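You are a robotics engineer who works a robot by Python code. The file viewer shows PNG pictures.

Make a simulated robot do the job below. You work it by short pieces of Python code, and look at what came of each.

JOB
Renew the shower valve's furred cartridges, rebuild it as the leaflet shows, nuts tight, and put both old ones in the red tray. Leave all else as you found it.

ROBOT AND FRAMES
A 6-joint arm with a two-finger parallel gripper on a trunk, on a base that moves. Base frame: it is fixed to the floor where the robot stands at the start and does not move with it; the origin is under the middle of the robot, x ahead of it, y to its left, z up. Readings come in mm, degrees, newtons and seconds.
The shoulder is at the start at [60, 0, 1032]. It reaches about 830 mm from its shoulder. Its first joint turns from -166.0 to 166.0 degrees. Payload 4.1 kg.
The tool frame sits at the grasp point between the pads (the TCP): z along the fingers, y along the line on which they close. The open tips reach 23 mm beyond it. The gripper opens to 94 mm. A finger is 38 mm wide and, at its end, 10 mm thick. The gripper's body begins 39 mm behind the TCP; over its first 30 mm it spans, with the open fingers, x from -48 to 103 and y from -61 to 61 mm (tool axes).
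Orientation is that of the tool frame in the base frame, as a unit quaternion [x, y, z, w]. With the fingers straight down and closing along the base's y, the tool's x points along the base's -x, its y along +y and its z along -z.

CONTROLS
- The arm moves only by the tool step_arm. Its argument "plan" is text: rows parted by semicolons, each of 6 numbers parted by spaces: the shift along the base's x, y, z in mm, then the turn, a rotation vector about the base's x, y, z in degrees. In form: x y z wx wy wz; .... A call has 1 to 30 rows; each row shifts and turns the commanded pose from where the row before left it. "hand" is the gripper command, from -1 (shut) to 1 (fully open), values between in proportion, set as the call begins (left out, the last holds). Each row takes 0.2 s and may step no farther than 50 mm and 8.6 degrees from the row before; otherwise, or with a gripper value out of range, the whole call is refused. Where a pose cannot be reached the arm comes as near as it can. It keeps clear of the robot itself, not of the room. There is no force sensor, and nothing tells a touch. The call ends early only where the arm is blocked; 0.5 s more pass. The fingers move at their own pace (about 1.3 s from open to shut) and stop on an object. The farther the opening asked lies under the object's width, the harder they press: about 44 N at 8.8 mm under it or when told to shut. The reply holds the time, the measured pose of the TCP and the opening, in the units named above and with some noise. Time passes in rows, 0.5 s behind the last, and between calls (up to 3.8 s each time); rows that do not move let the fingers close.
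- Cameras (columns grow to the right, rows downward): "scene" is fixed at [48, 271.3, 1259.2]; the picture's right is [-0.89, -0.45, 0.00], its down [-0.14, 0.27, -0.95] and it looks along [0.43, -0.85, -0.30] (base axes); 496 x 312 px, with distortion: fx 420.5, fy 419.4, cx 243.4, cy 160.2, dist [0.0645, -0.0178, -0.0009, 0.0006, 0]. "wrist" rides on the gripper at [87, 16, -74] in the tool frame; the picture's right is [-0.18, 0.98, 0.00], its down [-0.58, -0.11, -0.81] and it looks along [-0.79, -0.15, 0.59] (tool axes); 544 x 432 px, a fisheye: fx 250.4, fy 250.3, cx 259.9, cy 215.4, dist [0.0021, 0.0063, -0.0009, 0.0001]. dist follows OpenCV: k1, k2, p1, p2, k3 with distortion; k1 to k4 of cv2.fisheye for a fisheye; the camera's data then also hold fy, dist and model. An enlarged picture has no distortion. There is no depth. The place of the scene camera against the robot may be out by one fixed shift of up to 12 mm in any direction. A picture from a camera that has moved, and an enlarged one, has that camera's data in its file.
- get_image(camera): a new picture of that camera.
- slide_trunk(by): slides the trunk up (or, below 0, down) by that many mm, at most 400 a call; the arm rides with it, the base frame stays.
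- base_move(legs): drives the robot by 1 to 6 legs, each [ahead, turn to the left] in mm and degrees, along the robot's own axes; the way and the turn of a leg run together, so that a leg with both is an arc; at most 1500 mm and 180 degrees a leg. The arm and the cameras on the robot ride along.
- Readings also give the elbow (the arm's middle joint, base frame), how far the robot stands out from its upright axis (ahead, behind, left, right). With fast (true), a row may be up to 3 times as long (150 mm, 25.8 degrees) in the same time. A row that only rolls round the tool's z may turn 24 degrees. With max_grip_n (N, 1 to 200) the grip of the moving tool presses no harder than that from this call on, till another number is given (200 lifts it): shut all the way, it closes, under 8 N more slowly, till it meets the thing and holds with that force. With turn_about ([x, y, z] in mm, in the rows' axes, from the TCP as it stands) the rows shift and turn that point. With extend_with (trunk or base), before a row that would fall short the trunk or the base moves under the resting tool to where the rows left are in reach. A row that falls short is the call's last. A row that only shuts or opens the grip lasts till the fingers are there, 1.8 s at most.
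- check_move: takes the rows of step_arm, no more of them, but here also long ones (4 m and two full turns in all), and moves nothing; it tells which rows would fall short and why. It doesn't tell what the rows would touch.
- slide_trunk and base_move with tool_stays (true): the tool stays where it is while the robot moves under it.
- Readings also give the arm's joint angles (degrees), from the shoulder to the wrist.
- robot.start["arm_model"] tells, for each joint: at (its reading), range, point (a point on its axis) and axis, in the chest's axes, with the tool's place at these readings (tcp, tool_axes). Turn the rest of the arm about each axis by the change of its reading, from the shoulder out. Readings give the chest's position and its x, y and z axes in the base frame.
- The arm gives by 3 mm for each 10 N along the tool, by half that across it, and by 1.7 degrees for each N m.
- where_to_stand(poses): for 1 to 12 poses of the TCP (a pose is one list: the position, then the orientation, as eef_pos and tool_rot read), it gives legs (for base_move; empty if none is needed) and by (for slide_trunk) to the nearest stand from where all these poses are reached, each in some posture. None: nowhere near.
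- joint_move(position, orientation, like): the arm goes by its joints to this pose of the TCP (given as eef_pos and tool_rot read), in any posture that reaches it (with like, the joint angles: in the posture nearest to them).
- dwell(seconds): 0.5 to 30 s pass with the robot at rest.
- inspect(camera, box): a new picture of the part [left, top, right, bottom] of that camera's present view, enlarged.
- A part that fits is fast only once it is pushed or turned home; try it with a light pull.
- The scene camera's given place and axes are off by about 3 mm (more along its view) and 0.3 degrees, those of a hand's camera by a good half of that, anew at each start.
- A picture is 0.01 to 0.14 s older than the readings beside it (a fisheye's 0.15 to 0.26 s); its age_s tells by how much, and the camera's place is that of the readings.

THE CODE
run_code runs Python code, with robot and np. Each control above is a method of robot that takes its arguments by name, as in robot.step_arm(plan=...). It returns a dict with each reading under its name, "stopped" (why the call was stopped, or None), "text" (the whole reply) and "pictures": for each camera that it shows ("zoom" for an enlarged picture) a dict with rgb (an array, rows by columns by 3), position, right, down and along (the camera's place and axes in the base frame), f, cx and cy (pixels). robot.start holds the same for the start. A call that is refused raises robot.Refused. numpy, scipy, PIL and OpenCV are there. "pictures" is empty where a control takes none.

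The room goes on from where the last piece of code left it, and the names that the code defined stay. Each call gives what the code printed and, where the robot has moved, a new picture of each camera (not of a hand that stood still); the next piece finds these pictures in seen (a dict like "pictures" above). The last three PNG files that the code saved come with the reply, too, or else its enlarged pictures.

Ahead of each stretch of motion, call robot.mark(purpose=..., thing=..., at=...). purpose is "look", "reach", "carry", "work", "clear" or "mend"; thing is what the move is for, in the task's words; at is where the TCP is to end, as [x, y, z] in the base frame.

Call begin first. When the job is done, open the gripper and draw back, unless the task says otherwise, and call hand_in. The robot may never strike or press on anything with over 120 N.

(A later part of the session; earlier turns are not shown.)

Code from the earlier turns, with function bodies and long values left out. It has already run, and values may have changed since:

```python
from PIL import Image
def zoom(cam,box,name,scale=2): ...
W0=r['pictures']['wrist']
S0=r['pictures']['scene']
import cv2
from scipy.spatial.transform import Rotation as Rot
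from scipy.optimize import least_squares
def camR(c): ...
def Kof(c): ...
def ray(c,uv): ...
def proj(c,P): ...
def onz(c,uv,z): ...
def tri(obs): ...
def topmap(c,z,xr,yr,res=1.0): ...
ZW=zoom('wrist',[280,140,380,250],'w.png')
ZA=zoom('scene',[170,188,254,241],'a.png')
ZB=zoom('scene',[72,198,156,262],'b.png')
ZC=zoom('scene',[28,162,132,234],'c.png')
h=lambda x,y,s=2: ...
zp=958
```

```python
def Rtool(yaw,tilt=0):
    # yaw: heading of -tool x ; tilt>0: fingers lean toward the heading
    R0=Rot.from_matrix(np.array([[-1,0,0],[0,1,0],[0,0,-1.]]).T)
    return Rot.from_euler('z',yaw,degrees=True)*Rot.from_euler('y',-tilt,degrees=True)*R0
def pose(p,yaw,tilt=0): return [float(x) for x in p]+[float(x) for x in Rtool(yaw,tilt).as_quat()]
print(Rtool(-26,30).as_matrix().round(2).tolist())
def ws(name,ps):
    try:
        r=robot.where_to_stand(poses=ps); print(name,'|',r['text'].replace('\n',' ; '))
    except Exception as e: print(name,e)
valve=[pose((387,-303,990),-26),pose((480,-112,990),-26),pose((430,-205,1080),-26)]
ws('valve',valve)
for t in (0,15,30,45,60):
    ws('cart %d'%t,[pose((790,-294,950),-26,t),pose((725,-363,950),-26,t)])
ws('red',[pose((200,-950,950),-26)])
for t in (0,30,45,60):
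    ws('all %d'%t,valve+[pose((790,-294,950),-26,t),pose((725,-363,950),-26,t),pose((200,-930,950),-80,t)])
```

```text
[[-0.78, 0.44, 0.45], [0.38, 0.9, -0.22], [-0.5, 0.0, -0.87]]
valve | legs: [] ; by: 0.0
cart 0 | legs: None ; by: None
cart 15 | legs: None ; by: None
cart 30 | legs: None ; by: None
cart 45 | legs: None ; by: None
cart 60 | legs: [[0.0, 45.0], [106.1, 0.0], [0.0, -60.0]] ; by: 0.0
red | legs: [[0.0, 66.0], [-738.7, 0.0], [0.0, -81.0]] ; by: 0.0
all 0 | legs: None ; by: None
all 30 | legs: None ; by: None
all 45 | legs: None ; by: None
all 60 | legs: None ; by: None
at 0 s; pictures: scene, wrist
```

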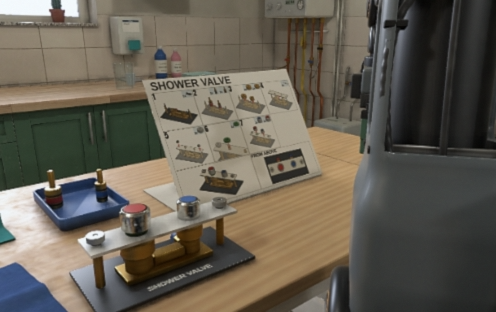

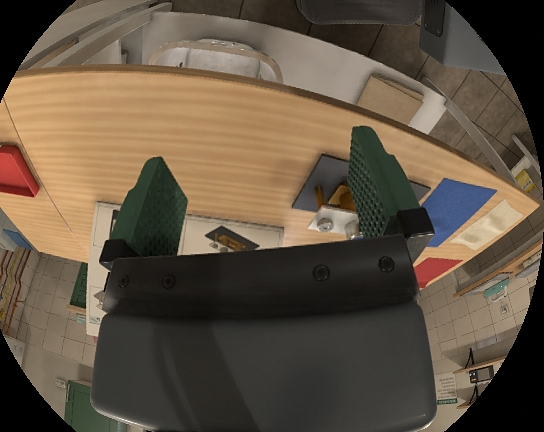

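```python
ZF=zoom('wrist',[400,150,544,300],'w.png')
pts={'base corner':(612,292),'base front':(780,245),'base side':(590,100),'plat corner a':(775,300),'plat corner b':(810,322),'plat front':(1080,268),'plat side':(920,10),
'shelf L':(800,380),'shelf R':(390,252),'table edge a':(30,270),'table edge b':(1048,524),'table edge c':(560,402)}
for n,p in pts.items():
    print(n,[ (z,onz(ZF,h(*p),z)[:2].round().tolist()) for z in (0,200,300,400,700,800,885)])
z=zoom('wrist',[250,0,480,130],'a.png')
z=zoom('wrist',[40,0,260,110],'b.png')
```

```text
base corner [(0, [282.0, -155.0]), (200, [244.0, -187.0]), (300, [225.0, -203.0]), (400, [206.0, -219.0]), (700, [148.0, -268.0]), (800, [129.0, -284.0]), (885, [113.0, -297.0])]
base front [(0, [270.0, 342.0]), (200, [234.0, 226.0]), (300, [216.0, 168.0]), (400, [198.0, 110.0]), (700, [144.0, -65.0]), (800, [126.0, -123.0]), (885, [110.0, -172.0])]
base side [(0, [-56.0, -215.0]), (200, [-37.0, -237.0]), (300, [-27.0, -248.0]), (400, [-18.0, -259.0]), (700, [10.0, -292.0]), (800, [20.0, -303.0]), (885, [28.0, -313.0])]
plat corner a [(0, [404.0, 393.0]), (200, [345.0, 268.0]), (300, [316.0, 206.0]), (400, [286.0, 143.0]), (700, [198.0, -44.0]), (800, [169.0, -106.0]), (885, [144.0, -159.0])]
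plat corner b [(0, [491.0, 548.0]), (200, [418.0, 397.0]), (300, [381.0, 322.0]), (400, [344.0, 246.0]), (700, [234.0, 20.0]), (800, [197.0, -56.0]), (885, [166.0, -120.0])]
plat front [(0, [498.0, 1307.0]), (200, [423.0, 1028.0]), (300, [386.0, 888.0]), (400, [349.0, 749.0]), (700, [237.0, 330.0]), (800, [199.0, 190.0]), (885, [168.0, 71.0])]
plat side [(0, [-25.0, 450.0]), (200, [-12.0, 316.0]), (300, [-5.0, 249.0]), (400, [2.0, 181.0]), (700, [23.0, -20.0]), (800, [30.0, -88.0]), (885, [36.0, -145.0])]
shelf L [(0, [697.0, 629.0]), (200, [589.0, 464.0]), (300, [535.0, 382.0]), (400, [481.0, 300.0]), (700, [318.0, 53.0]), (800, [264.0, -30.0]), (885, [218.0, -100.0])]
shelf R [(0, [67.0, -827.0]), (200, [65.0, -746.0]), (300, [64.0, -705.0]), (400, [63.0, -664.0]), (700, [61.0, -542.0]), (800, [60.0, -502.0]), (885, [59.0, -467.0])]
table edge a [(0, [-109.0, -1979.0]), (200, [-81.0, -1703.0]), (300, [-67.0, -1565.0]), (400, [-53.0, -1427.0]), (700, [-11.0, -1013.0]), (800, [3.0, -875.0]), (885, [15.0, -757.0])]
table edge b [(0, [2070.0, 2946.0]), (200, [1730.0, 2390.0]), (300, [1560.0, 2112.0]), (400, [1389.0, 1834.0]), (700, [879.0, 999.0]), (800, [709.0, 721.0]), (885, [564.0, 484.0])]
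table edge c [(0, [601.0, -373.0]), (200, [509.0, -368.0]), (300, [463.0, -366.0]), (400, [417.0, -364.0]), (700, [279.0, -357.0]), (800, [233.0, -354.0]), (885, [194.0, -352.0])]
at 0 s; pictures: w.png, a.png, b.png
```

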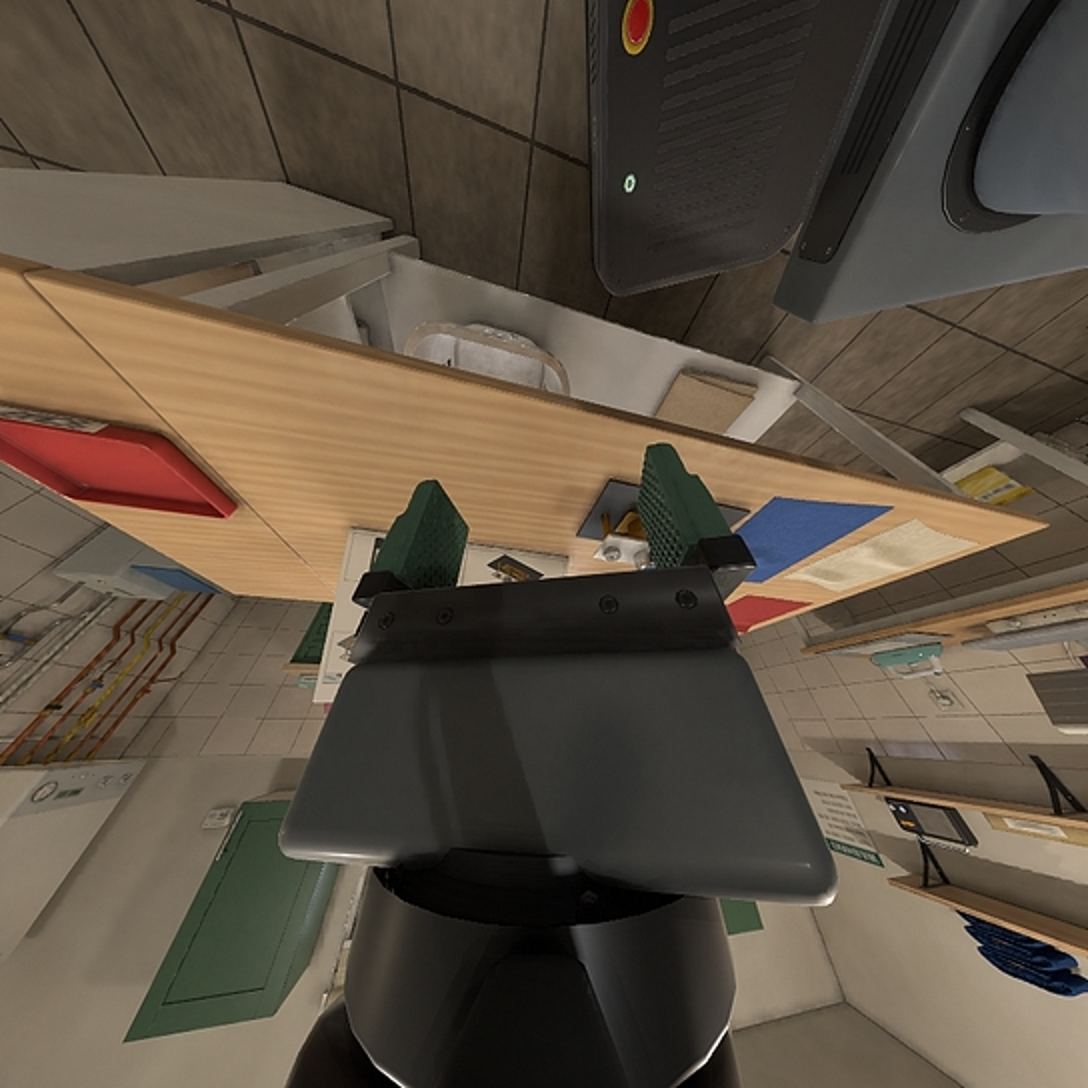

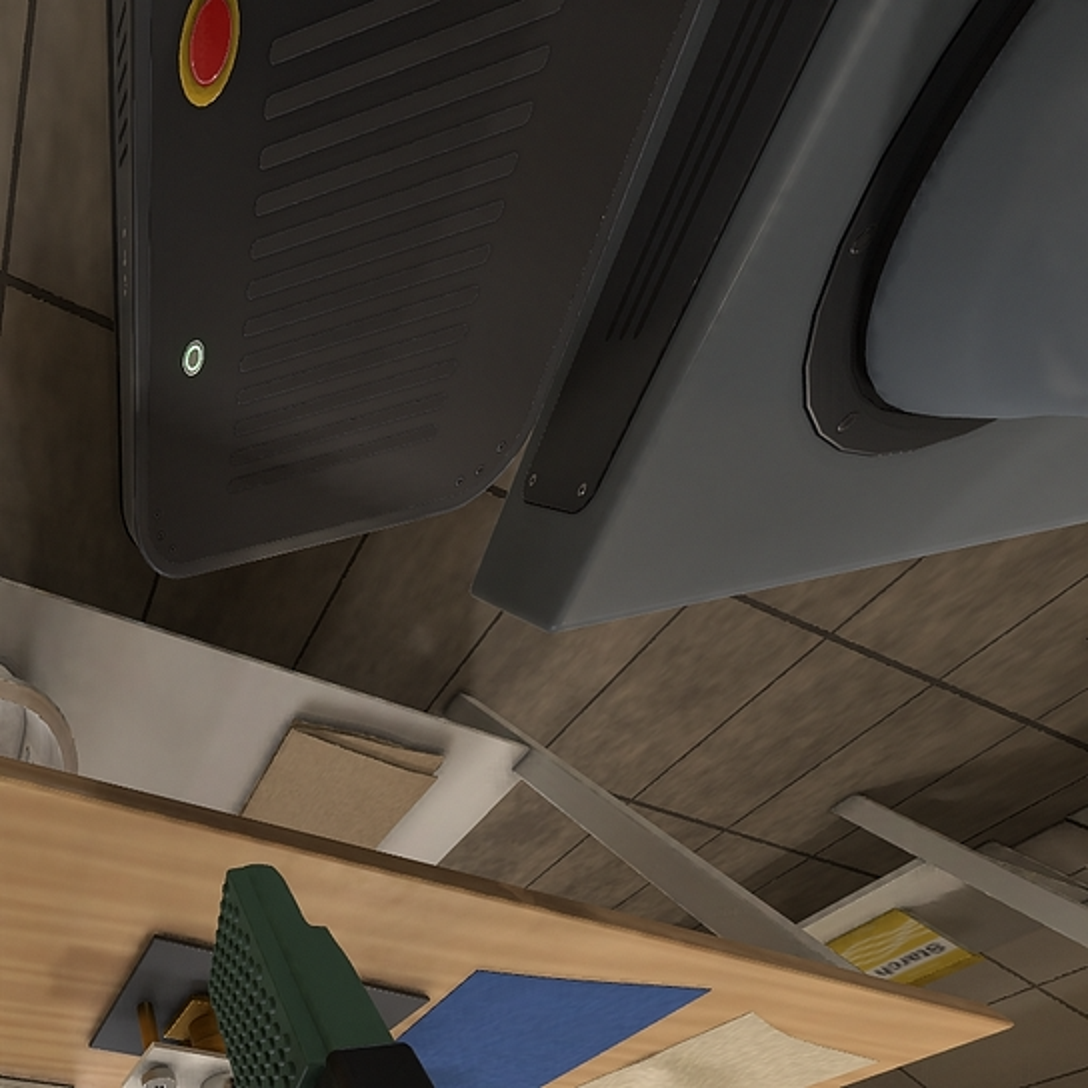

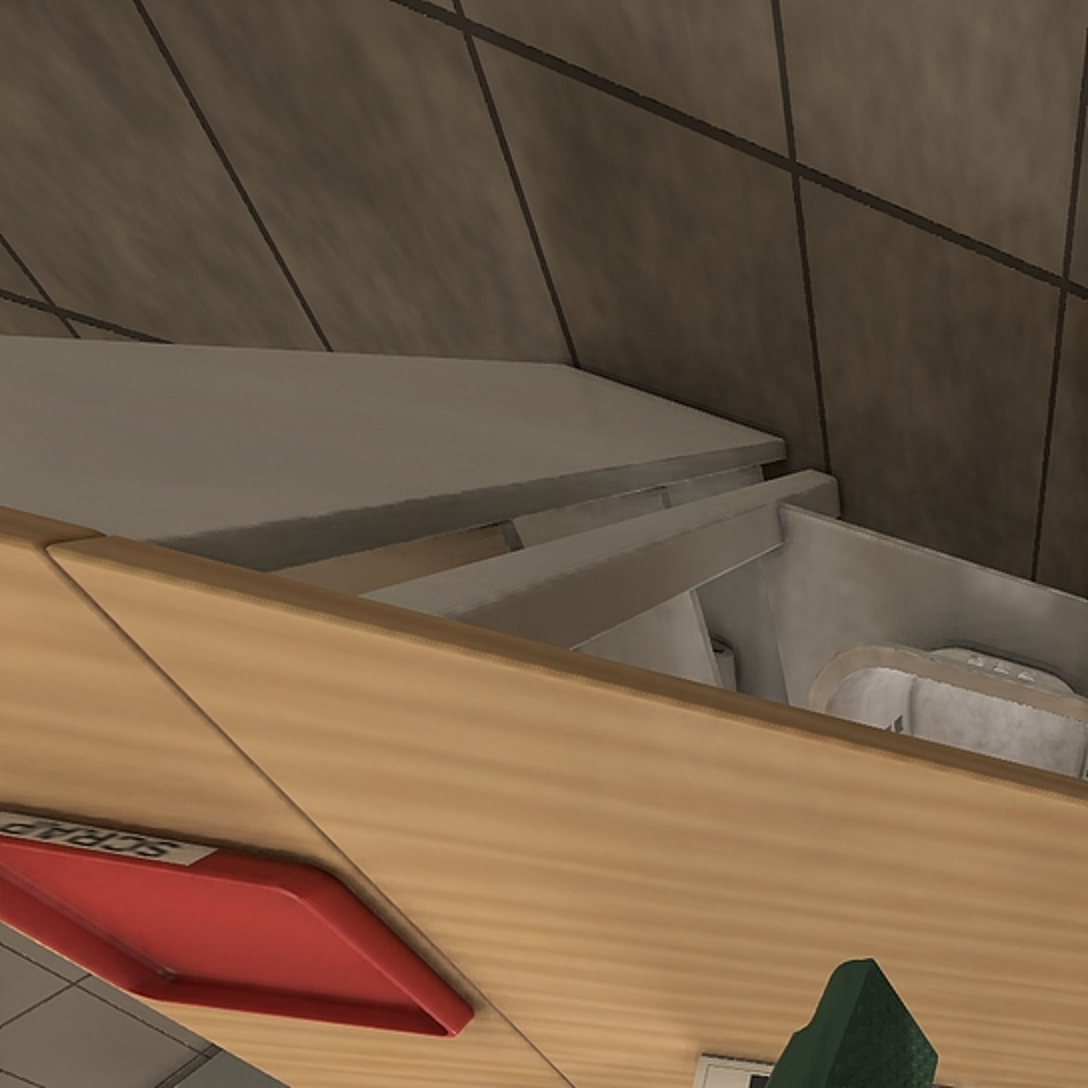

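```python
import time
TH=np.radians(23.9); NV=np.array([np.cos(TH),-np.sin(TH),0]); UV=np.array([np.sin(TH),np.cos(TH),0]); EZ=np.array([0,0,1.])
def tab(P): P=np.array(P,float); return np.stack([P@NV-320,P@UV,P[...,2]],-1)
def wor(n,u,z): return (n+320)*NV+u*UV+z*EZ
ZL=z
print('leg R floor',tab(onz(ZL,h(836,480),0)),tab(onz(ZL,h(812,468),0)),'panel',tab(onz(ZL,h(785,440),0)),tab(onz(ZL,h(570,364),0)))
print('leg L floor',tab(onz(ZF,h(766,357),0)))
for zz in (100,150,200,250): print('shelf',zz,tab(onz(ZL,h(785,505),zz)),tab(onz(ZL,h(1087,600),zz)),tab(onz(ZF,h(800,380),zz)))
for n,p in dict(nearL=(305,895),farL=(455,1036),farR=(145,995)).items(): print('red tray',n,tab(onz(ZL,h(*p),907)))
print('red tray bottom',tab(onz(ZL,h(472,1016),885)),tab(onz(ZL,h(335,872),885)))
# leaflet
print('leaf',tab(onz(W0,(567/2,455/2),886)),tab(onz(S0,(803/2.5,436/2.5),886)),tab(onz(S0,(360/2.5,474/2.5),886)))
d=ray(S0,(356/2.5,201/2.5)); t=(-146-S0['position']@UV)/(d@UV); print('top left',tab(S0['position']+t*d))
print('carts',tab([790,-294,888]),tab([725,-363,888]),'nuts',tab([387,-303,975]),tab([482,-113,975]))
ws('behind',[pose((-900,350,1000),160)])
ws('behind2',[pose((-900,-300,1000),-160)])
```

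```text
leg R floor [  31.7 -641.4    0. ] [  27.8 -674.1    0. ] panel [   9.3 -706.9    0. ] [   7.8 -971.8    0. ]
leg L floor [ 29.8 643.8   0. ]
shelf 100 [  58.8 -685.3  100. ] [  55.8 -249.6  100. ] [ 46.6 760.3 100. ]
shelf 150 [  50.1 -667.2  150. ] [  47.2 -251.6  150. ] [ 38.5 711.7 150. ]
shelf 200 [  41.5 -649.1  200. ] [  38.7 -253.6  200. ] [ 30.4 663.1 200. ]
shelf 250 [  32.8 -631.   250. ] [  30.2 -255.6  250. ] [ 22.3 614.5 250. ]
red tray nearL [ 155.2 -712.9  907. ]
red tray farL [ 287.2 -719.5  907. ]
red tray farR [ 285.7 -907.6  907. ]
red tray bottom [ 287.3 -721.2  885. ] [ 153.2 -712.3  885. ]
leaf [ 298.  -138.9  886. ] [ 298.4 -553.   886. ] [ 493.5 -140.7  886. ]
top left [ 469.7 -146.  1146.5]
carts [521.4  51.3 888. ] [489.9 -38.1 888. ] nuts [ 156.6 -120.2  975. ] [166.5  92.  975. ]
behind | legs: [[0.0, -23.2], [-571.2, 0.0], [0.0, 38.2]] ; by: 100.0
behind2 | legs: [[-600.0, 0.0]] ; by: 0.0
at 0 s; pictures: scene, wrist
```

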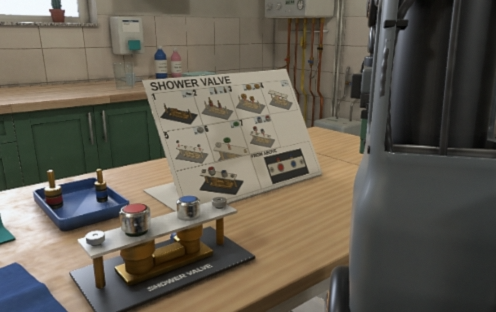

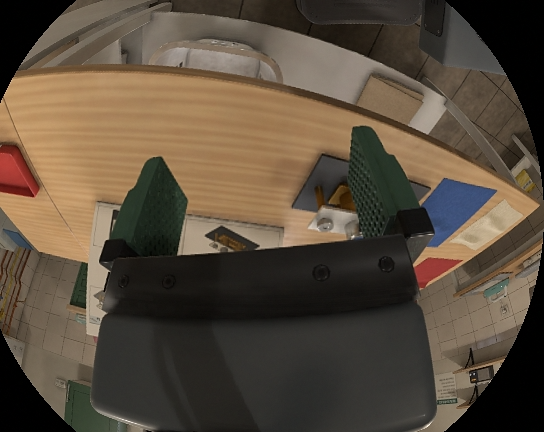

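```python
AM=robot.start['arm_model']; IDX=[0,1,3,4,5,6]
def fk(q,chest,head,full=False):
    R=np.eye(3); t=np.zeros(3); pts=[]
    for k,i in enumerate(IDX):
        a=np.array(AM['axis'][i]); a/=np.linalg.norm(a); p=np.array(AM['point'][i])
        pts.append(R@p+t)
        Ri=Rot.from_rotvec(a*np.radians(q[k]-AM['at'][i])).as_matrix()
        t=t+R@(p-Ri@p); R=R@Ri
    H=Rot.from_euler('z',head,degrees=True).as_matrix()
    P=H@(R@np.array(AM['tcp'])+t)+chest; Rt=H@R@np.array(AM['tool_axes']).T
    if full: return P,Rt,[H@p+chest for p in pts]
    return P,Rt
LO=np.array([AM['range'][i][0] for i in IDX]); HI=np.array([AM['range'][i][1] for i in IDX])
def ik(P,R,chest,head,q0=None):
    if q0 is None:
        d=np.array(P)-chest; q0=[head-np.degrees(np.arctan2(d[1],d[0])),20,80,0,50,0]
    def f(q):
        p,r=fk(q,chest,head); return np.r_[p-P,200*Rot.from_matrix(r@R.as_matrix().T).as_rotvec()]
    s=least_squares(f,np.clip(q0,LO+.01,HI-.01),bounds=(LO,HI)); return s.x,np.linalg.norm(s.fun)
def radial(P,chest,head):
    sh=chest+Rot.from_euler('z',head,degrees=True).apply([60,0,0]); d=np.array(P)-sh; return np.degrees(np.arctan2(d[1],d[0])),np.hypot(d[0],d[1])
for (nc,uc,zc) in [(-245,-140,1032),(-245,-140,1000)]:
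    ch=wor(nc,uc,zc); print('stand',nc,uc,zc,ch)
    for name,p,ts in [('red new',(521,51,962),(30,35,40)),('blue new',(490,-38,962),(20,30,40)),('red up',(521,51,1000),(35,40)),('scrap1',(190,-752,962),(30,35,40)),('scrap2',(250,-752,962),(35,40,45)),('scrap3',(190,-800,962),(40,45)),('bore blue',(160,-60,970),(0,30,40)),('bore red',(163,30,970),(0,30,40)),('park',(80,-250,908),(0,)),('park',(200,-500,908),(0,))]:
        P=wor(*p); yaw,rr=radial(P,ch,-23.9)
        for t in ts:
            q,e=ik(P,Rtool(yaw,t),ch,-23.9); print('  ',name,t,'r %.0f'%rr,q.round(),'%.1f'%e)
```

```text
stand -245 -140 1032 [  11.8 -158.4 1032. ]
   red new 30 r 731 [-15.  69.  26.   0.  55.  -0.] 0.0
   red new 35 r 731 [-15.  62.  40.   0.  42.  -0.] 0.0
   red new 40 r 731 [-15.  59.  49.   0.  33.  -0.] 0.0
   blue new 20 r 683 [-9. 59. 44.  0. 58. -0.] 0.0
   blue new 30 r 683 [-9. 51. 59.  0. 40. -0.] 0.0
   blue new 40 r 683 [-9. 47. 70.  0. 23. -0.] 0.0
   red up 35 r 731 [-15.  61.  36.   0.  48.  -0.] 0.0
   red up 40 r 731 [-15.  57.  46.   0.  38.  -0.] 0.0
   scrap1 30 r 718 [59. 62. 40.  0. 48. -0.] 0.0
   scrap1 35 r 718 [59. 58. 49.  0. 38. -0.] 0.0
   scrap1 40 r 718 [59. 55. 56.  0. 29. -0.] 0.0
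   scrap2 35 r 751 [55. 77. 13.  0. 55. -0.] 0.6
   scrap2 40 r 751 [55. 66. 35.  0. 39. -0.] 0.0
   scrap2 45 r 751 [55. 62. 44.  0. 29. -0.] 0.0
   scrap3 40 r 759 [60. 71. 26.  0. 43. -0.] 0.0
   scrap3 45 r 759 [60. 65. 39.  0. 31. -0.] 0.0
   bore blue 0 r 354 [-13.   7. 123.   0.  50.  -0.] 0.0
   bore blue 30 r 354 [-13.  -5. 142.   0.  13.  -0.] 0.0
   bore blue 40 r 354 [-13.  -6. 147.  -3.  -1.   3.] 2.7
   bore red 0 r 387 [-26.  12. 116.   0.  51.  -0.] 0.0
   bore red 30 r 387 [-26.   1. 136.   0.  13.  -0.] 0.0
   bore red 40 r 387 [-26.  -1. 141.  -1.  -1.   1.] 0.0
   park 0 r 287 [ 23.   5. 140.   0.  35.  -0.] 0.0
   park 0 r 527 [43. 40. 84.  0. 55. -0.] 0.0
stand -245 -140 1000 [  11.8 -158.4 1000. ]
   red new 30 r 731 [-15.  73.  13.   0.  64.  -0.] 0.1
   red new 35 r 731 [-15.  61.  37.   0.  47.  -0.] 0.0
   red new 40 r 731 [-15.  57.  46.   0.  37.  -0.] 0.0
   blue new 20 r 683 [-9. 58. 40.  0. 63. -0.] 0.0
   blue new 30 r 683 [-9. 49. 57.  0. 44. -0.] 0.0
   blue new 40 r 683 [-9. 45. 69.  0. 27. -0.] 0.0
   red up 35 r 731 [-15.  62.  29.   0.  54.  -0.] 0.0
   red up 40 r 731 [-15.  56.  42.   0.  42.  -0.] 0.0
   scrap1 30 r 718 [59. 61. 36.  0. 53. -0.] 0.0
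   scrap1 35 r 718 [59. 56. 46.  0. 43. -0.] 0.0
   scrap1 40 r 718 [59. 53. 54.  0. 33. -0.] 0.0
   scrap2 35 r 751 [55. 74. 13.  0. 57. -0.] 4.0
   scrap2 40 r 751 [55. 65. 31.  0. 44. -0.] 0.0
   scrap2 45 r 751 [55. 60. 42.  0. 33. -0.] 0.0
   scrap3 40 r 759 [60. 73. 16.  0. 51. -0.] 0.0
   scrap3 45 r 759 [60. 64. 36.  0. 36. -0.] 0.0
   bore blue 0 r 354 [-13.   4. 121.   0.  55.  -0.] 0.0
   bore blue 30 r 354 [-13.  -9. 140.   0.  20.  -0.] 0.0
   bore blue 40 r 354 [-13. -12. 146.   0.   6.  -0.] 0.0
   bore red 0 r 387 [-26.   9. 114.   0.  57.  -0.] 0.0
   bore red 30 r 387 [-26.  -3. 134.   0.  20.  -0.] 0.0
   bore red 40 r 387 [-26.  -5. 140.   0.   6.  -0.] 0.0
   park 0 r 287 [ 23.  -0. 138.   0.  42.  -0.] 0.0
   park 0 r 527 [43. 38. 83.  0. 59. -0.] 0.0
at 0 s; pictures: none, as the robot has not moved
```

```python
LOG=[]
def st(r):
    global last
    last=r; LOG.append({k:v for k,v in r.items() if k not in('pictures','text')})
    R=Rot.from_quat(r['tool_rot']); M=R.as_matrix()
    print('t',r['t'],'pos',np.round(r['eef_pos'],1),'tab',tab(r['eef_pos']),'yaw %.1f'%np.degrees(np.arctan2(-M[1,0],-M[0,0])),'zaxis(mrad)',(M[:,2]*1000).round(),'grip',r['grip_width'],'q',np.round(r['joint angles']),'stop',r['stopped'])
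    return r
robot.mark(purpose='reach',thing='shower valve (stand within reach of the valve and both trays)',at=[float(x) for x in wor(-100,-500,1108)])
r=st(robot.base_move(legs=[[-200,45]])); print(r['text'])
for k,v in r['pictures'].items(): print(k,{a:b for a,b in v.items() if a!='rgb'})
```

```text
t 2.6 pos [ 179.9 -226.7 1107.9] tab [ -63.7 -134.4 1107.9] yaw 45.3 zaxis(mrad) [    0.     0. -1000.] grip 94.2 q [ 77.   0.   0. 106.   0.  74. -77.] stop None
t: 2.6
eef_pos: [179.9, -226.7, 1107.9]
tool_rot: [-0.385, 0.923, 0.0, 0.0]
grip_width: 94.2
joint angles: [76.7, 0.5, 0.0, 105.7, 0.0, 73.8, -76.7]
elbow: [-102.5, -50.9, 1344.6]
trunk travel left (down, up): [-462.0, 128.0]
robot x, y, heading: [-178.6, -76.1, 45.3]
stands out: [262.0, 263.0, 268.0, 424.0]
chest position: [-179.0, -73.7, 1032.4]
chest axes: [[0.7034, 0.7108, 0.0002], [-0.7108, 0.7034, 0.0], [-0.0001, -0.0002, 1.0]]
at 3 s; pictures: scene, wrist
```

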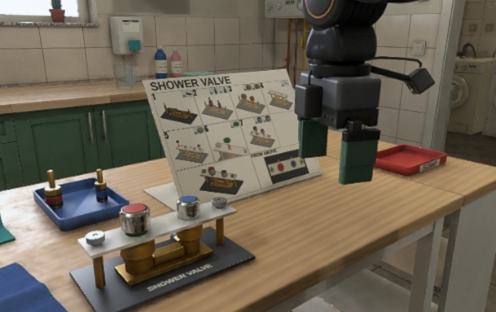

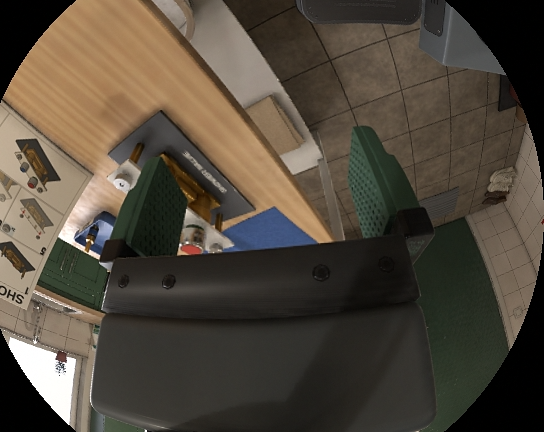

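```python
W1=r['pictures']['wrist']; S1=r['pictures']['scene']
ZH=zoom('scene',[280,50,440,195],'a.png')
ZW1=zoom('wrist',[100,100,260,260],'b.png')
ZW1b=zoom('wrist',[72,205,122,255],'c.png')
```

```text
Traceback (most recent call last):
  File "code14", line 2, in <module>
    W1=r['pictures']['wrist']; S1=r['pictures']['scene']
       ~~~~~~~~~~~~~^^^^^^^^^
KeyError: 'wrist'
at 3 s; pictures: none, as the robot has not moved
```

```python
W1=seen['wrist']; S1=seen['scene']
ZH=zoom('scene',[280,50,440,195],'a.png')
ZW1=zoom('wrist',[100,100,260,260],'b.png')
ZW1b=zoom('wrist',[72,205,122,255],'c.png')
```

```text
at 3 s; pictures: a.png, b.png, c.png
```

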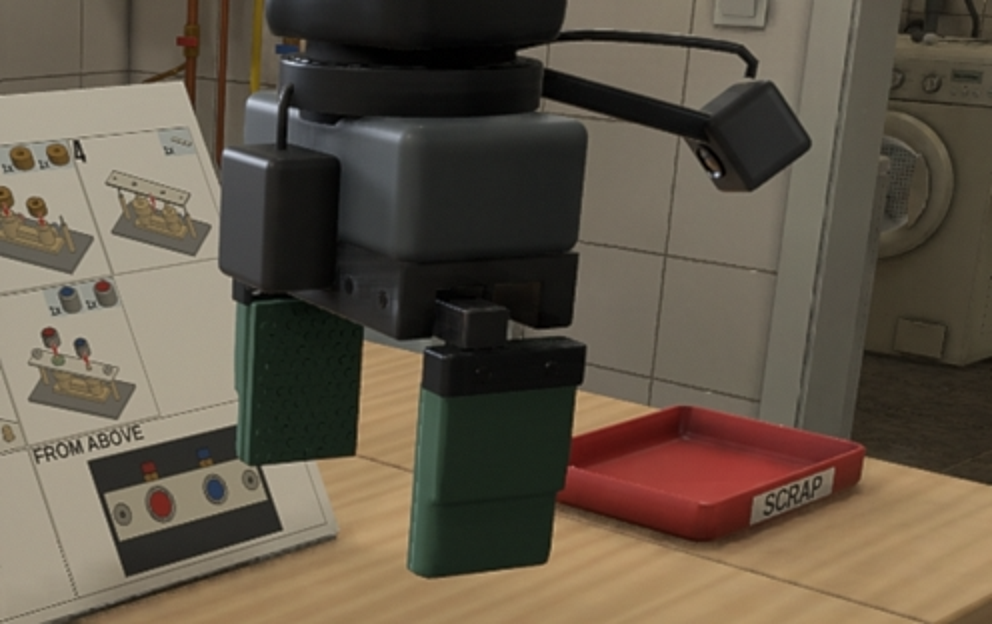

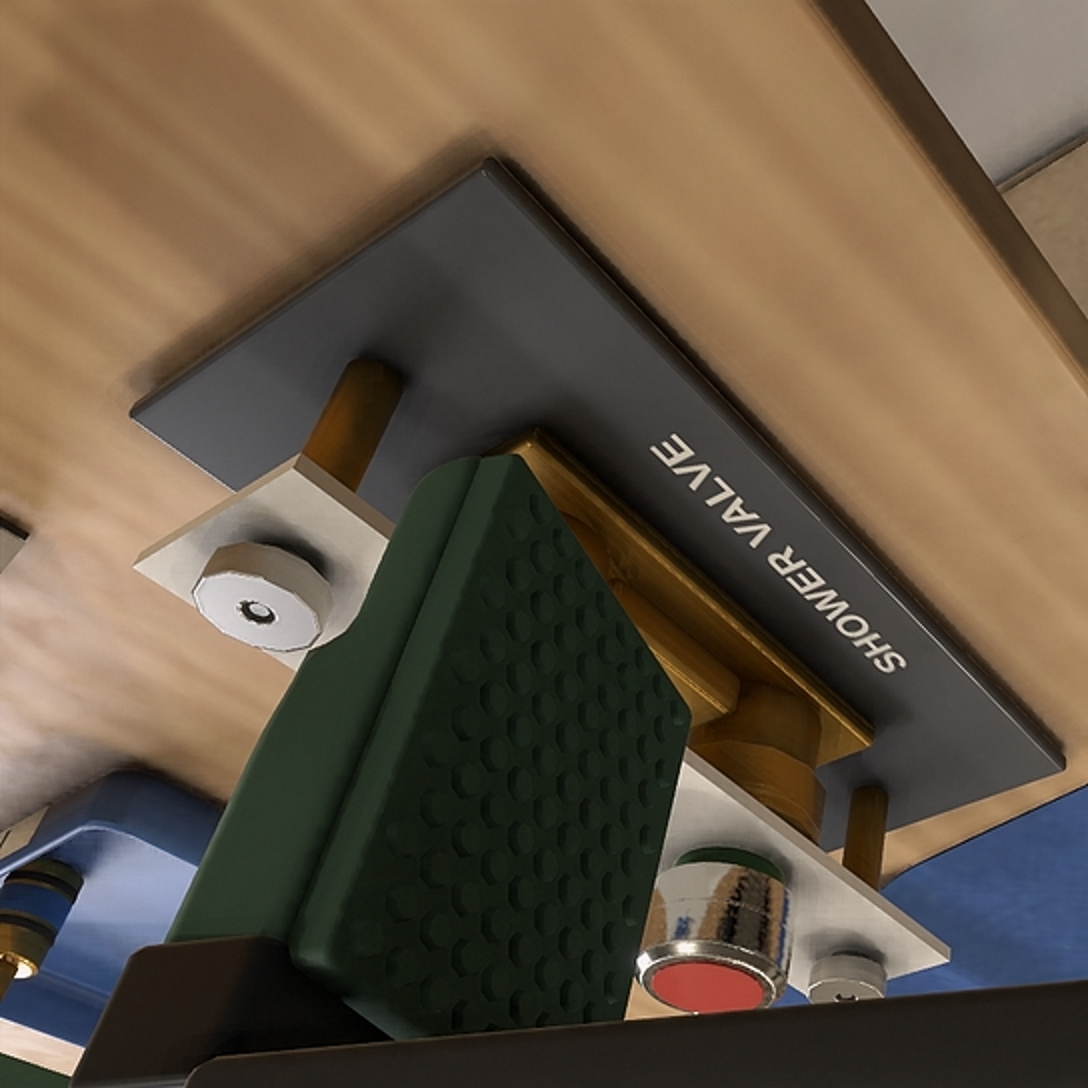

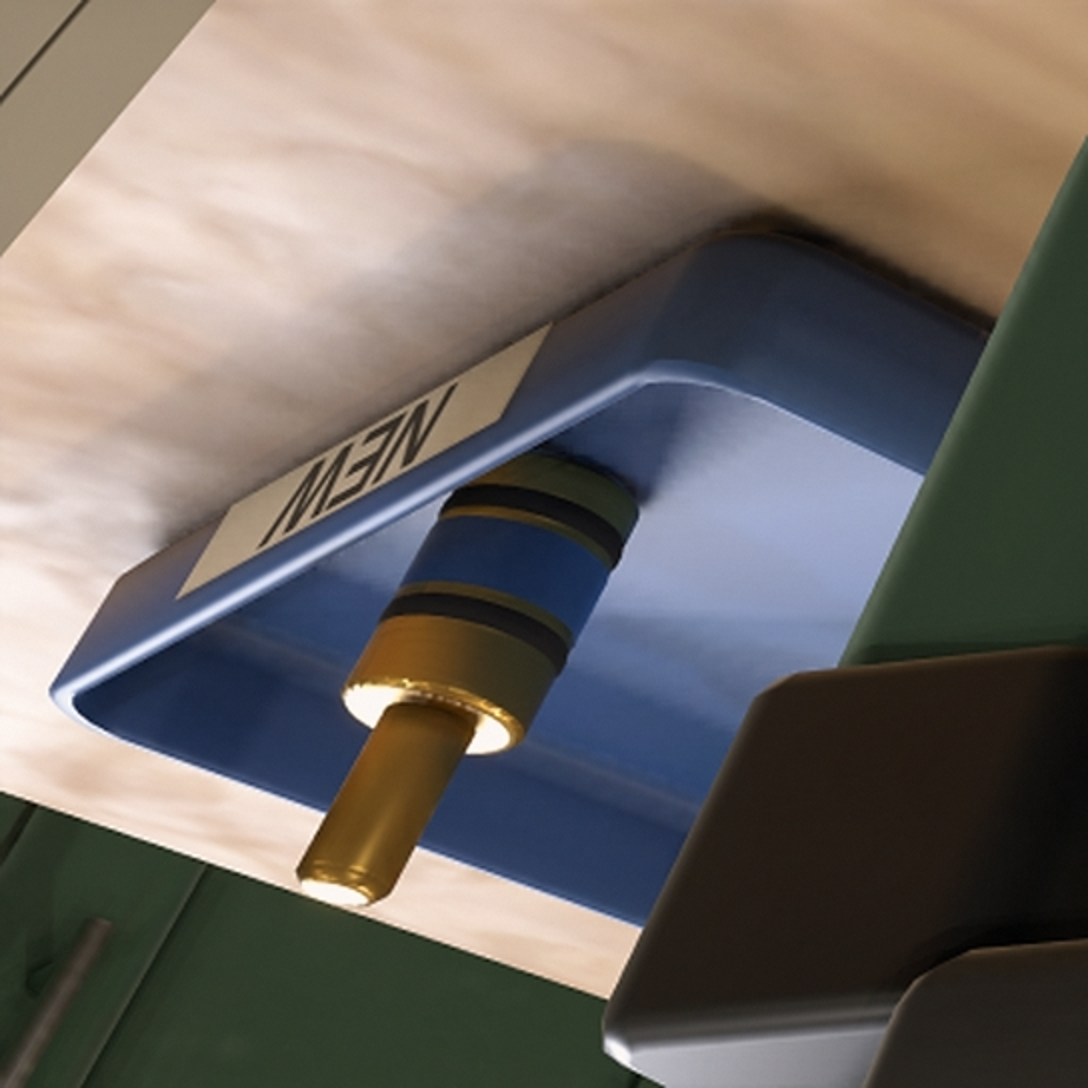

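```python
def T(name,obs):
    P,e=tri([(c,h(*p)) for c,p in obs]); print(name,P,'tab',tab(P),e); return P
T('nutR',[(ZA,(579,135)),(ZW,(456,862)),(ZW1,(256,610))])
T('nutL',[(ZB,(312,357)),(ZW1,(847,999))])
T('plate nearR top',[(ZA,(792,263)),(ZW,(430,682)),(ZW1,(295,470))])
T('plate farR top',[(ZW,(286,870)),(ZW1,(133,567))])
T('plate nearL top',[(ZB,(274,561)),(ZW1,(949,960))])
T('red knob top',[(ZB,(690,101)),(ZW1,(707,987))])
T('base farR top',[(ZA,(472,450)),(ZW,(141,687)),(ZW1,(131,414))])
T('base nearR top',[(ZW,(437,205)),(ZW1,(484,172))])
T('blue stem top',[(ZC,(652,66)),(ZW1b,(336,893))])
T('blue body top',[(ZC,(666,179)),(ZW1b,(428,718))])
T('scrap nearL',[(ZH,(706,508)),(ZL,(305,895))])
T('scrap farR',[(ZH,(685,407)),(ZL,(145,995))])
ZW1c=zoom('wrist',[170,0,370,200],'a.png')
```

```text
nutR [ 387.2 -304.1  975.3] tab [ 157.2 -121.1  975.3] [1.2, 1.5, 1.4]
nutL [ 480.7 -114.9  974.9] tab [166.   89.7 974.9] [1.0, 1.0]
plate nearR top [ 353.9 -306.4  961.5] tab [ 127.7 -136.8  961.5] [0.5, 1.0, 0.8]
plate farR top [ 398.6 -330.9  966. ] tab [ 178.5 -141.1  966. ] [0.7, 0.7]
plate nearL top [462.2 -87.6 960.1] tab [138.1 107.2 960.1] [1.1, 1.1]
red knob top [ 454.7 -170.   998.9] tab [164.6  28.8 998.9] [1.2, 1.2]
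base farR top [ 439.  -355.2  890.2] tab [ 225.3 -146.8  890.2] [1.0, 1.2, 1.3]
base nearR top [ 310.6 -296.2  897. ] tab [  84. -145.  897.] [0.6, 0.6]
blue stem top [ 724.5 -362.9  958.9] tab [489.4 -38.3 958.9] [1.1, 1.1]
blue body top [ 724.3 -363.2  928.7] tab [489.4 -38.6 928.7] [0.8, 0.8]
scrap nearL [ 140.4 -830.6  913.4] tab [ 144.9 -702.5  913.4] [3.0, 3.0]
scrap farR [  178.3 -1041.2   918.7] tab [ 264.9 -879.7  918.7] [2.0, 2.0]
at 3 s; pictures: a.png
```

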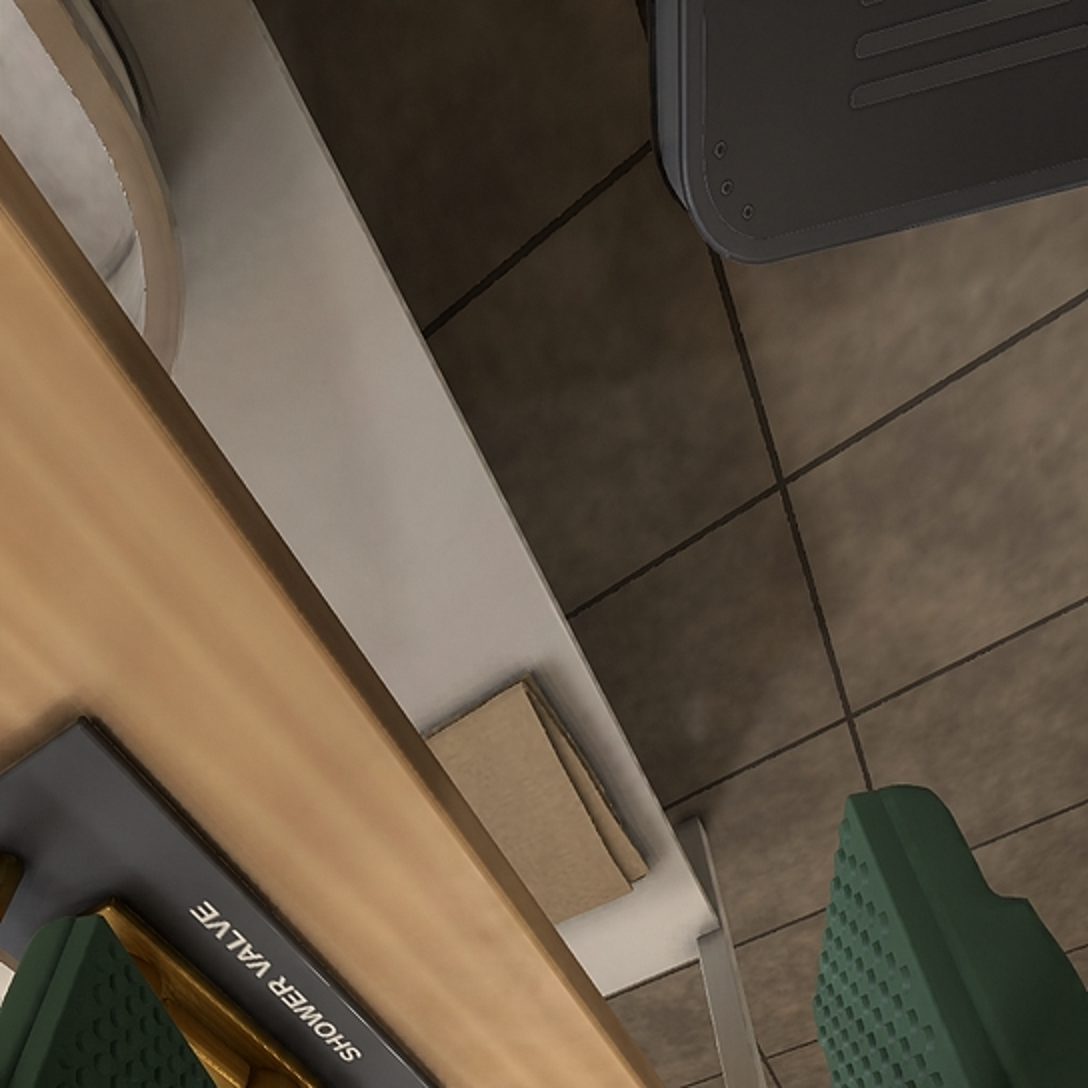

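```python
def heading(r): a=r['chest axes'][0]; return np.degrees(np.arctan2(a[1],a[0]))
r=st(robot.base_move(legs=[[0,-69.2]]))
c=tab(r['chest position']); print(c,heading(r))
dh=-23.9-heading(r)
r=st(robot.base_move(legs=[[float(-249-c[0]),float(dh)]])); print(r['text']); print(tab(r['chest position']),heading(r))
```

```text
t 6.0 pos [-200.9 -463.8 1107.5] tab [-315.8 -505.4 1107.5] yaw -24.8 zaxis(mrad) [    0.     0. -1000.] grip 94.2 q [ 77.   0.   0. 106.   0.  74. -77.] stop None
[-453.6 -139.3 1032.4] -24.765936363337453
t 7.9 pos [  -6.4 -549.8 1108.7] tab [-103.1 -505.2 1108.7] yaw -23.9 zaxis(mrad) [    0.     0. -1000.] grip 94.2 q [ 77.   0.   0. 106.   0.  74. -77.] stop None
t: 7.9
eef_pos: [-6.4, -549.8, 1108.7]
tool_rot: [0.207, 0.978, 0.0, 0.0]
grip_width: 94.2
joint angles: [76.8, 0.5, 0.0, 105.8, 0.0, 73.8, -76.8]
elbow: [56.9, -222.9, 1345.9]
trunk travel left (down, up): [-462.0, 128.0]
robot x, y, heading: [11.9, -161.1, -24.1]
stands out: [263.0, 260.0, 268.0, 424.0]
chest position: [9.3, -159.9, 1031.4]
chest axes: [[0.9137, -0.4063, 0.0002], [0.4063, 0.9137, 0.0], [-0.0002, 0.0001, 1.0]]
[-246.7 -142.4 1031.4] -23.973542635513788
at 8 s; pictures: scene, wrist
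```

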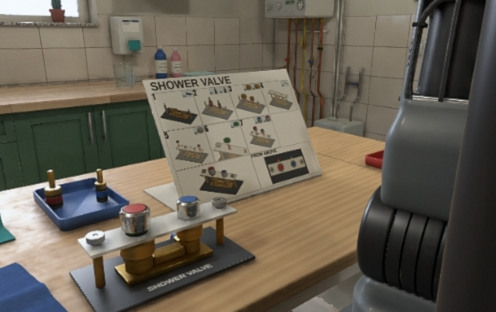

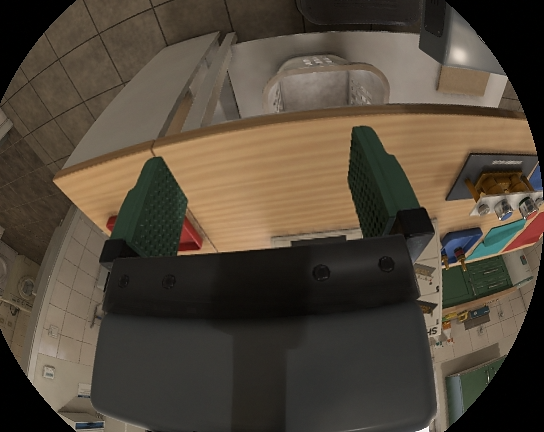

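```python
W2=seen['wrist']
CH=np.array(r['chest position']); HD=heading(r)
for i in range(6):
    rr=robot.get_image(camera='wrist'); c=rr['pictures']['wrist']
    print(rr.get('t'),rr.get('eef_pos'),rr.get('tool_rot'),c['position'].tolist(),c['right'].tolist(),c['along'].tolist())
print(rr.keys(),rr['text'])
ZW2=zoom('wrist',[445,150,535,225],'a.png')
ZW2b=zoom('wrist',[438,225,488,275],'b.png')
Image.fromarray(topmap(W2,885,(-200,900),(-1100,200),1.2)).save('c.png')
```

```text
None None None [-78.8, -499.9, 1182.8] [0.567, 0.8238, -0.0008] [0.6644, -0.4578, -0.5907]
None None None [-78.8, -499.9, 1182.8] [0.567, 0.8238, -0.0008] [0.6644, -0.4578, -0.5907]
None None None [-78.8, -499.9, 1182.8] [0.567, 0.8238, -0.0008] [0.6644, -0.4578, -0.5907]
None None None [-78.8, -499.9, 1182.8] [0.567, 0.8238, -0.0008] [0.6644, -0.4578, -0.5907]
None None None [-78.8, -499.9, 1182.8] [0.567, 0.8238, -0.0008] [0.6644, -0.4578, -0.5907]
None None None [-78.8, -499.9, 1182.8] [0.567, 0.8238, -0.0008] [0.6644, -0.4578, -0.5907]
dict_keys(['stopped', 'text', 'taken', 'pictures']) taken
at 8 s; pictures: a.png, b.png, c.png
```

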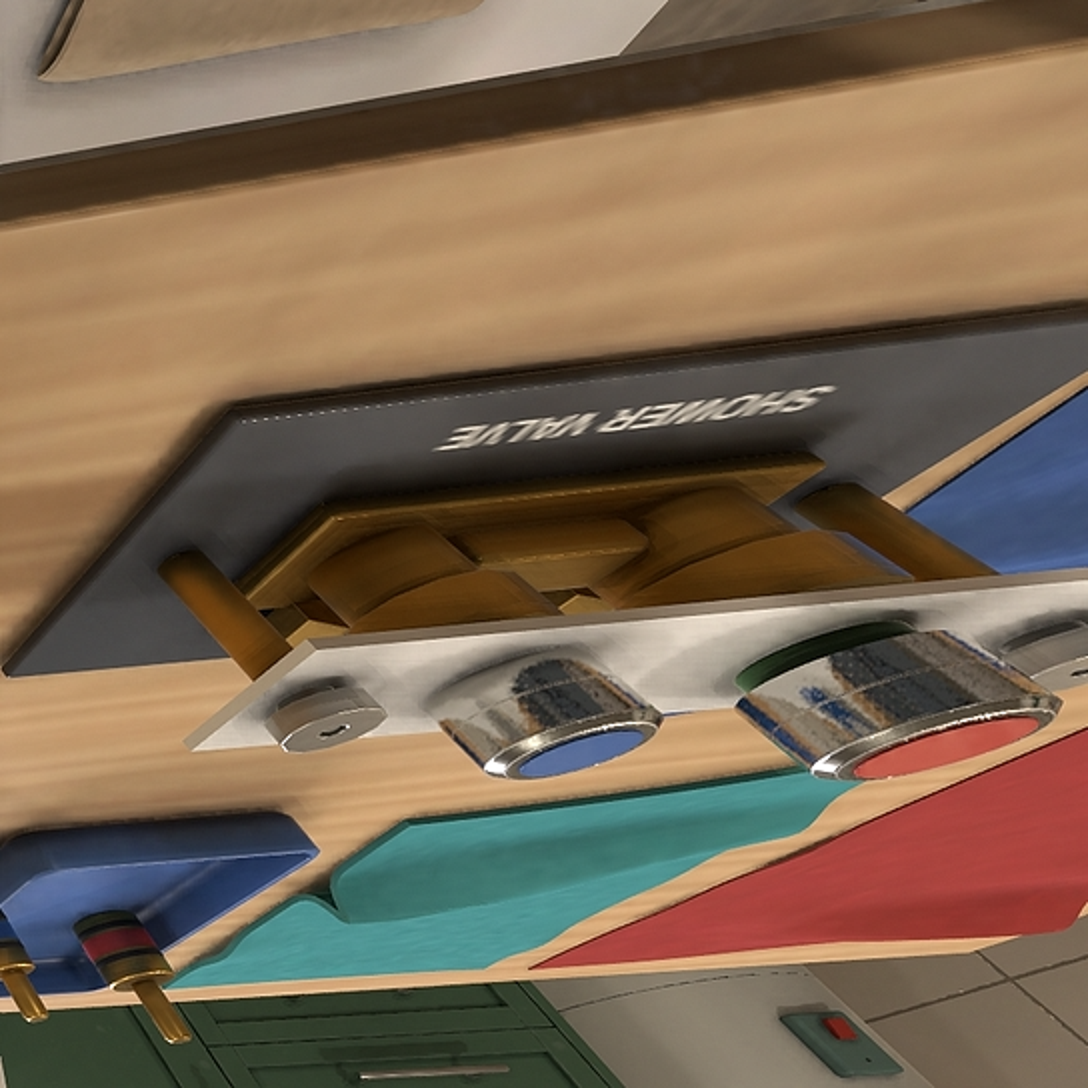

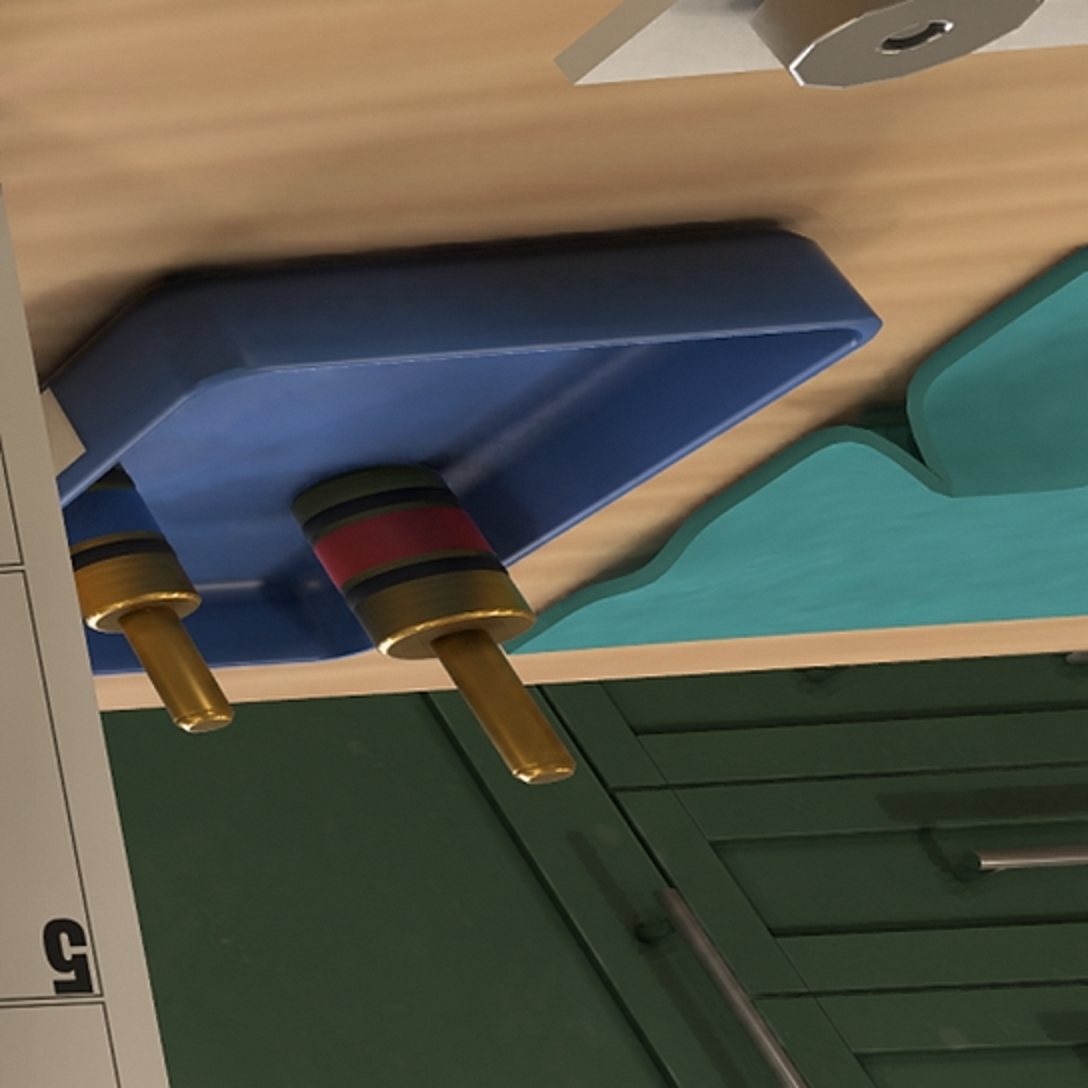

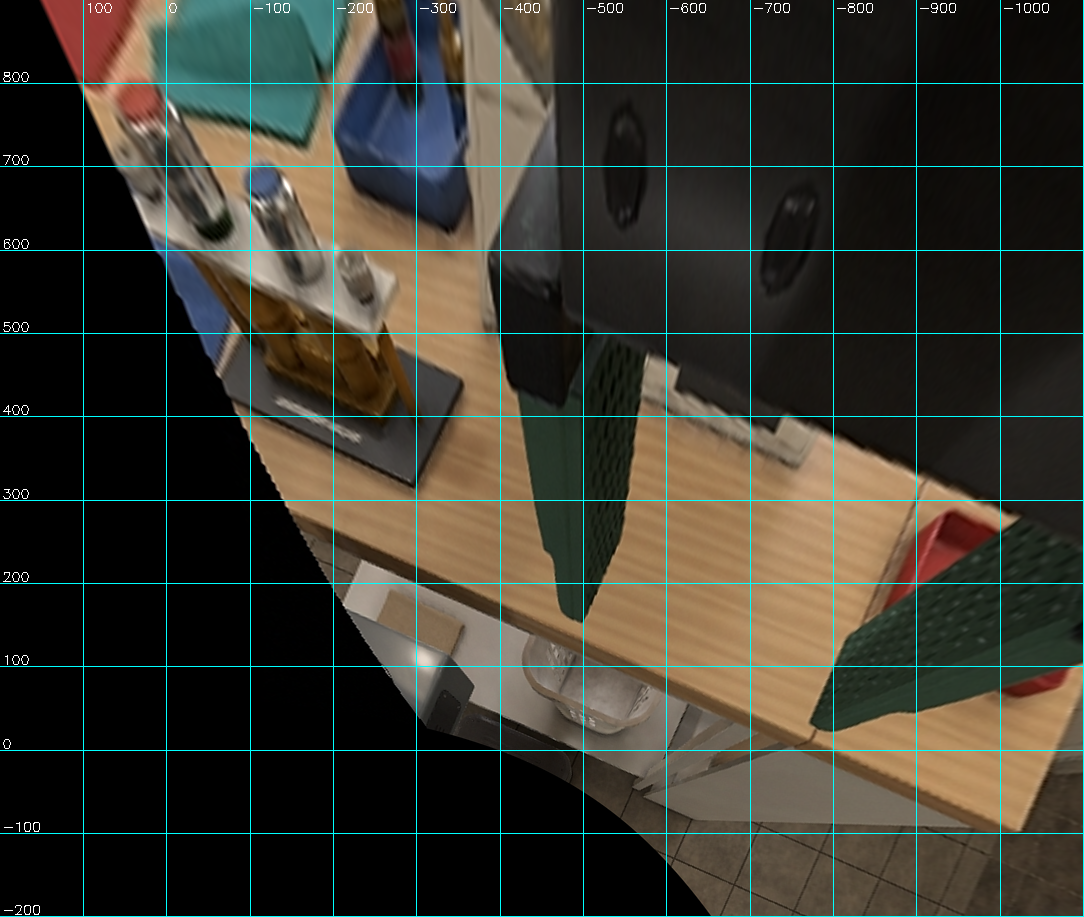

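```python
np.set_printoptions(precision=2,suppress=True,linewidth=160)
for c,rd in [(W0,robot.start),(W1,LOG[0]),(W2,LOG[2]),(ZW2,LOG[2]),(rr['pictures']['wrist'],LOG[2])]:
    Rt=Rot.from_quat(rd['tool_rot']).as_matrix()
    print(c['position'],Rt.T@(c['position']-rd['eef_pos']),(Rt.T@camR(c)).round(4).T.tolist(), c['age_s'])
T('nutR',[(ZA,(579,135)),(ZW,(456,862)),(ZW1,(256,610)),(ZW2b,(916,36))])
T('plate nearR top',[(ZA,(792,263)),(ZW,(430,682)),(ZW1,(295,470)),(ZW2,(316,651))])
T('plate farR top',[(ZW,(286,870)),(ZW1,(133,567)),(ZW2b,(576,84))])
T('red knob top',[(ZB,(690,101)),(ZW1,(707,987)),(ZW2,(946,749))])
T('blue knob top',[(ZA,(215,128)),(ZW2,(581,754))])
T('blue stem top',[(ZC,(652,66)),(ZW1b,(336,893)),(ZW2b,(206,724))])
T('red stem top',[(ZC,(240,76)),(ZW2b,(545,776))])
T('red body top',[(ZC,(261,224)),(ZW2b,(459,636))])
```

```text
[  56.3 -345.5 1183.3] [ 89.4   15.95 -74.93] [[-0.1827, 0.9832, -0.003], [-0.5805, -0.1103, -0.8068], [-0.7935, -0.1457, 0.5908]] 0.256
[ 105.5 -276.5 1183.5] [ 87.74  17.83 -75.6 ] [[-0.1844, 0.9828, 0.0004], [-0.5808, -0.1087, -0.8068], [-0.7929, -0.149, 0.5909]] 0.237
[ -78.8 -499.9 1182.8] [ 86.41  16.29 -74.1 ] [[-0.1846, 0.9828, 0.0008], [-0.5807, -0.1084, -0.8069], [-0.7929, -0.1494, 0.5907]] 0.246
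[ -78.8 -499.9 1182.8] [ 86.41  16.29 -74.1 ] [[-0.1846, 0.9828, 0.0008], [-0.5807, -0.1084, -0.8069], [-0.7929, -0.1494, 0.5907]] 0.246
[ -78.8 -499.9 1182.8] [ 86.41  16.29 -74.1 ] [[-0.1846, 0.9828, 0.0008], [-0.5807, -0.1084, -0.8069], [-0.7929, -0.1494, 0.5907]] 0.246
nutR [ 387.31 -304.14  975.24] tab [ 157.32 -121.15  975.24] [1.2, 1.6, 1.3, 0.1]
plate nearR top [ 354.28 -306.74  961.23] tab [ 128.17 -136.91  961.23] [0.4, 1.3, 0.5, 0.6]
plate farR top [ 405.09 -331.61  961.6 ] tab [ 184.7  -139.05  961.6 ] [1.3, 0.8, 0.5]
red knob top [ 453.71 -169.3   999.32] tab [163.39  29.03 999.32] [1.3, 1.4, 0.9]
blue knob top [ 414.23 -250.08  991.86] tab [160.03 -60.81 991.86] [0.6, 0.6]
blue stem top [ 722.92 -361.88  958.96] tab [487.54 -37.97 958.96] [1.7, 1.0, 1.2]
red stem top [ 788.25 -293.07  967.29] tab [519.4   51.41 967.29] [1.5, 1.5]
red body top [ 787.32 -292.19  929.65] tab [518.19  51.84 929.65] [1.1, 1.1]
at 8 s; pictures: none, as the robot has not moved
```

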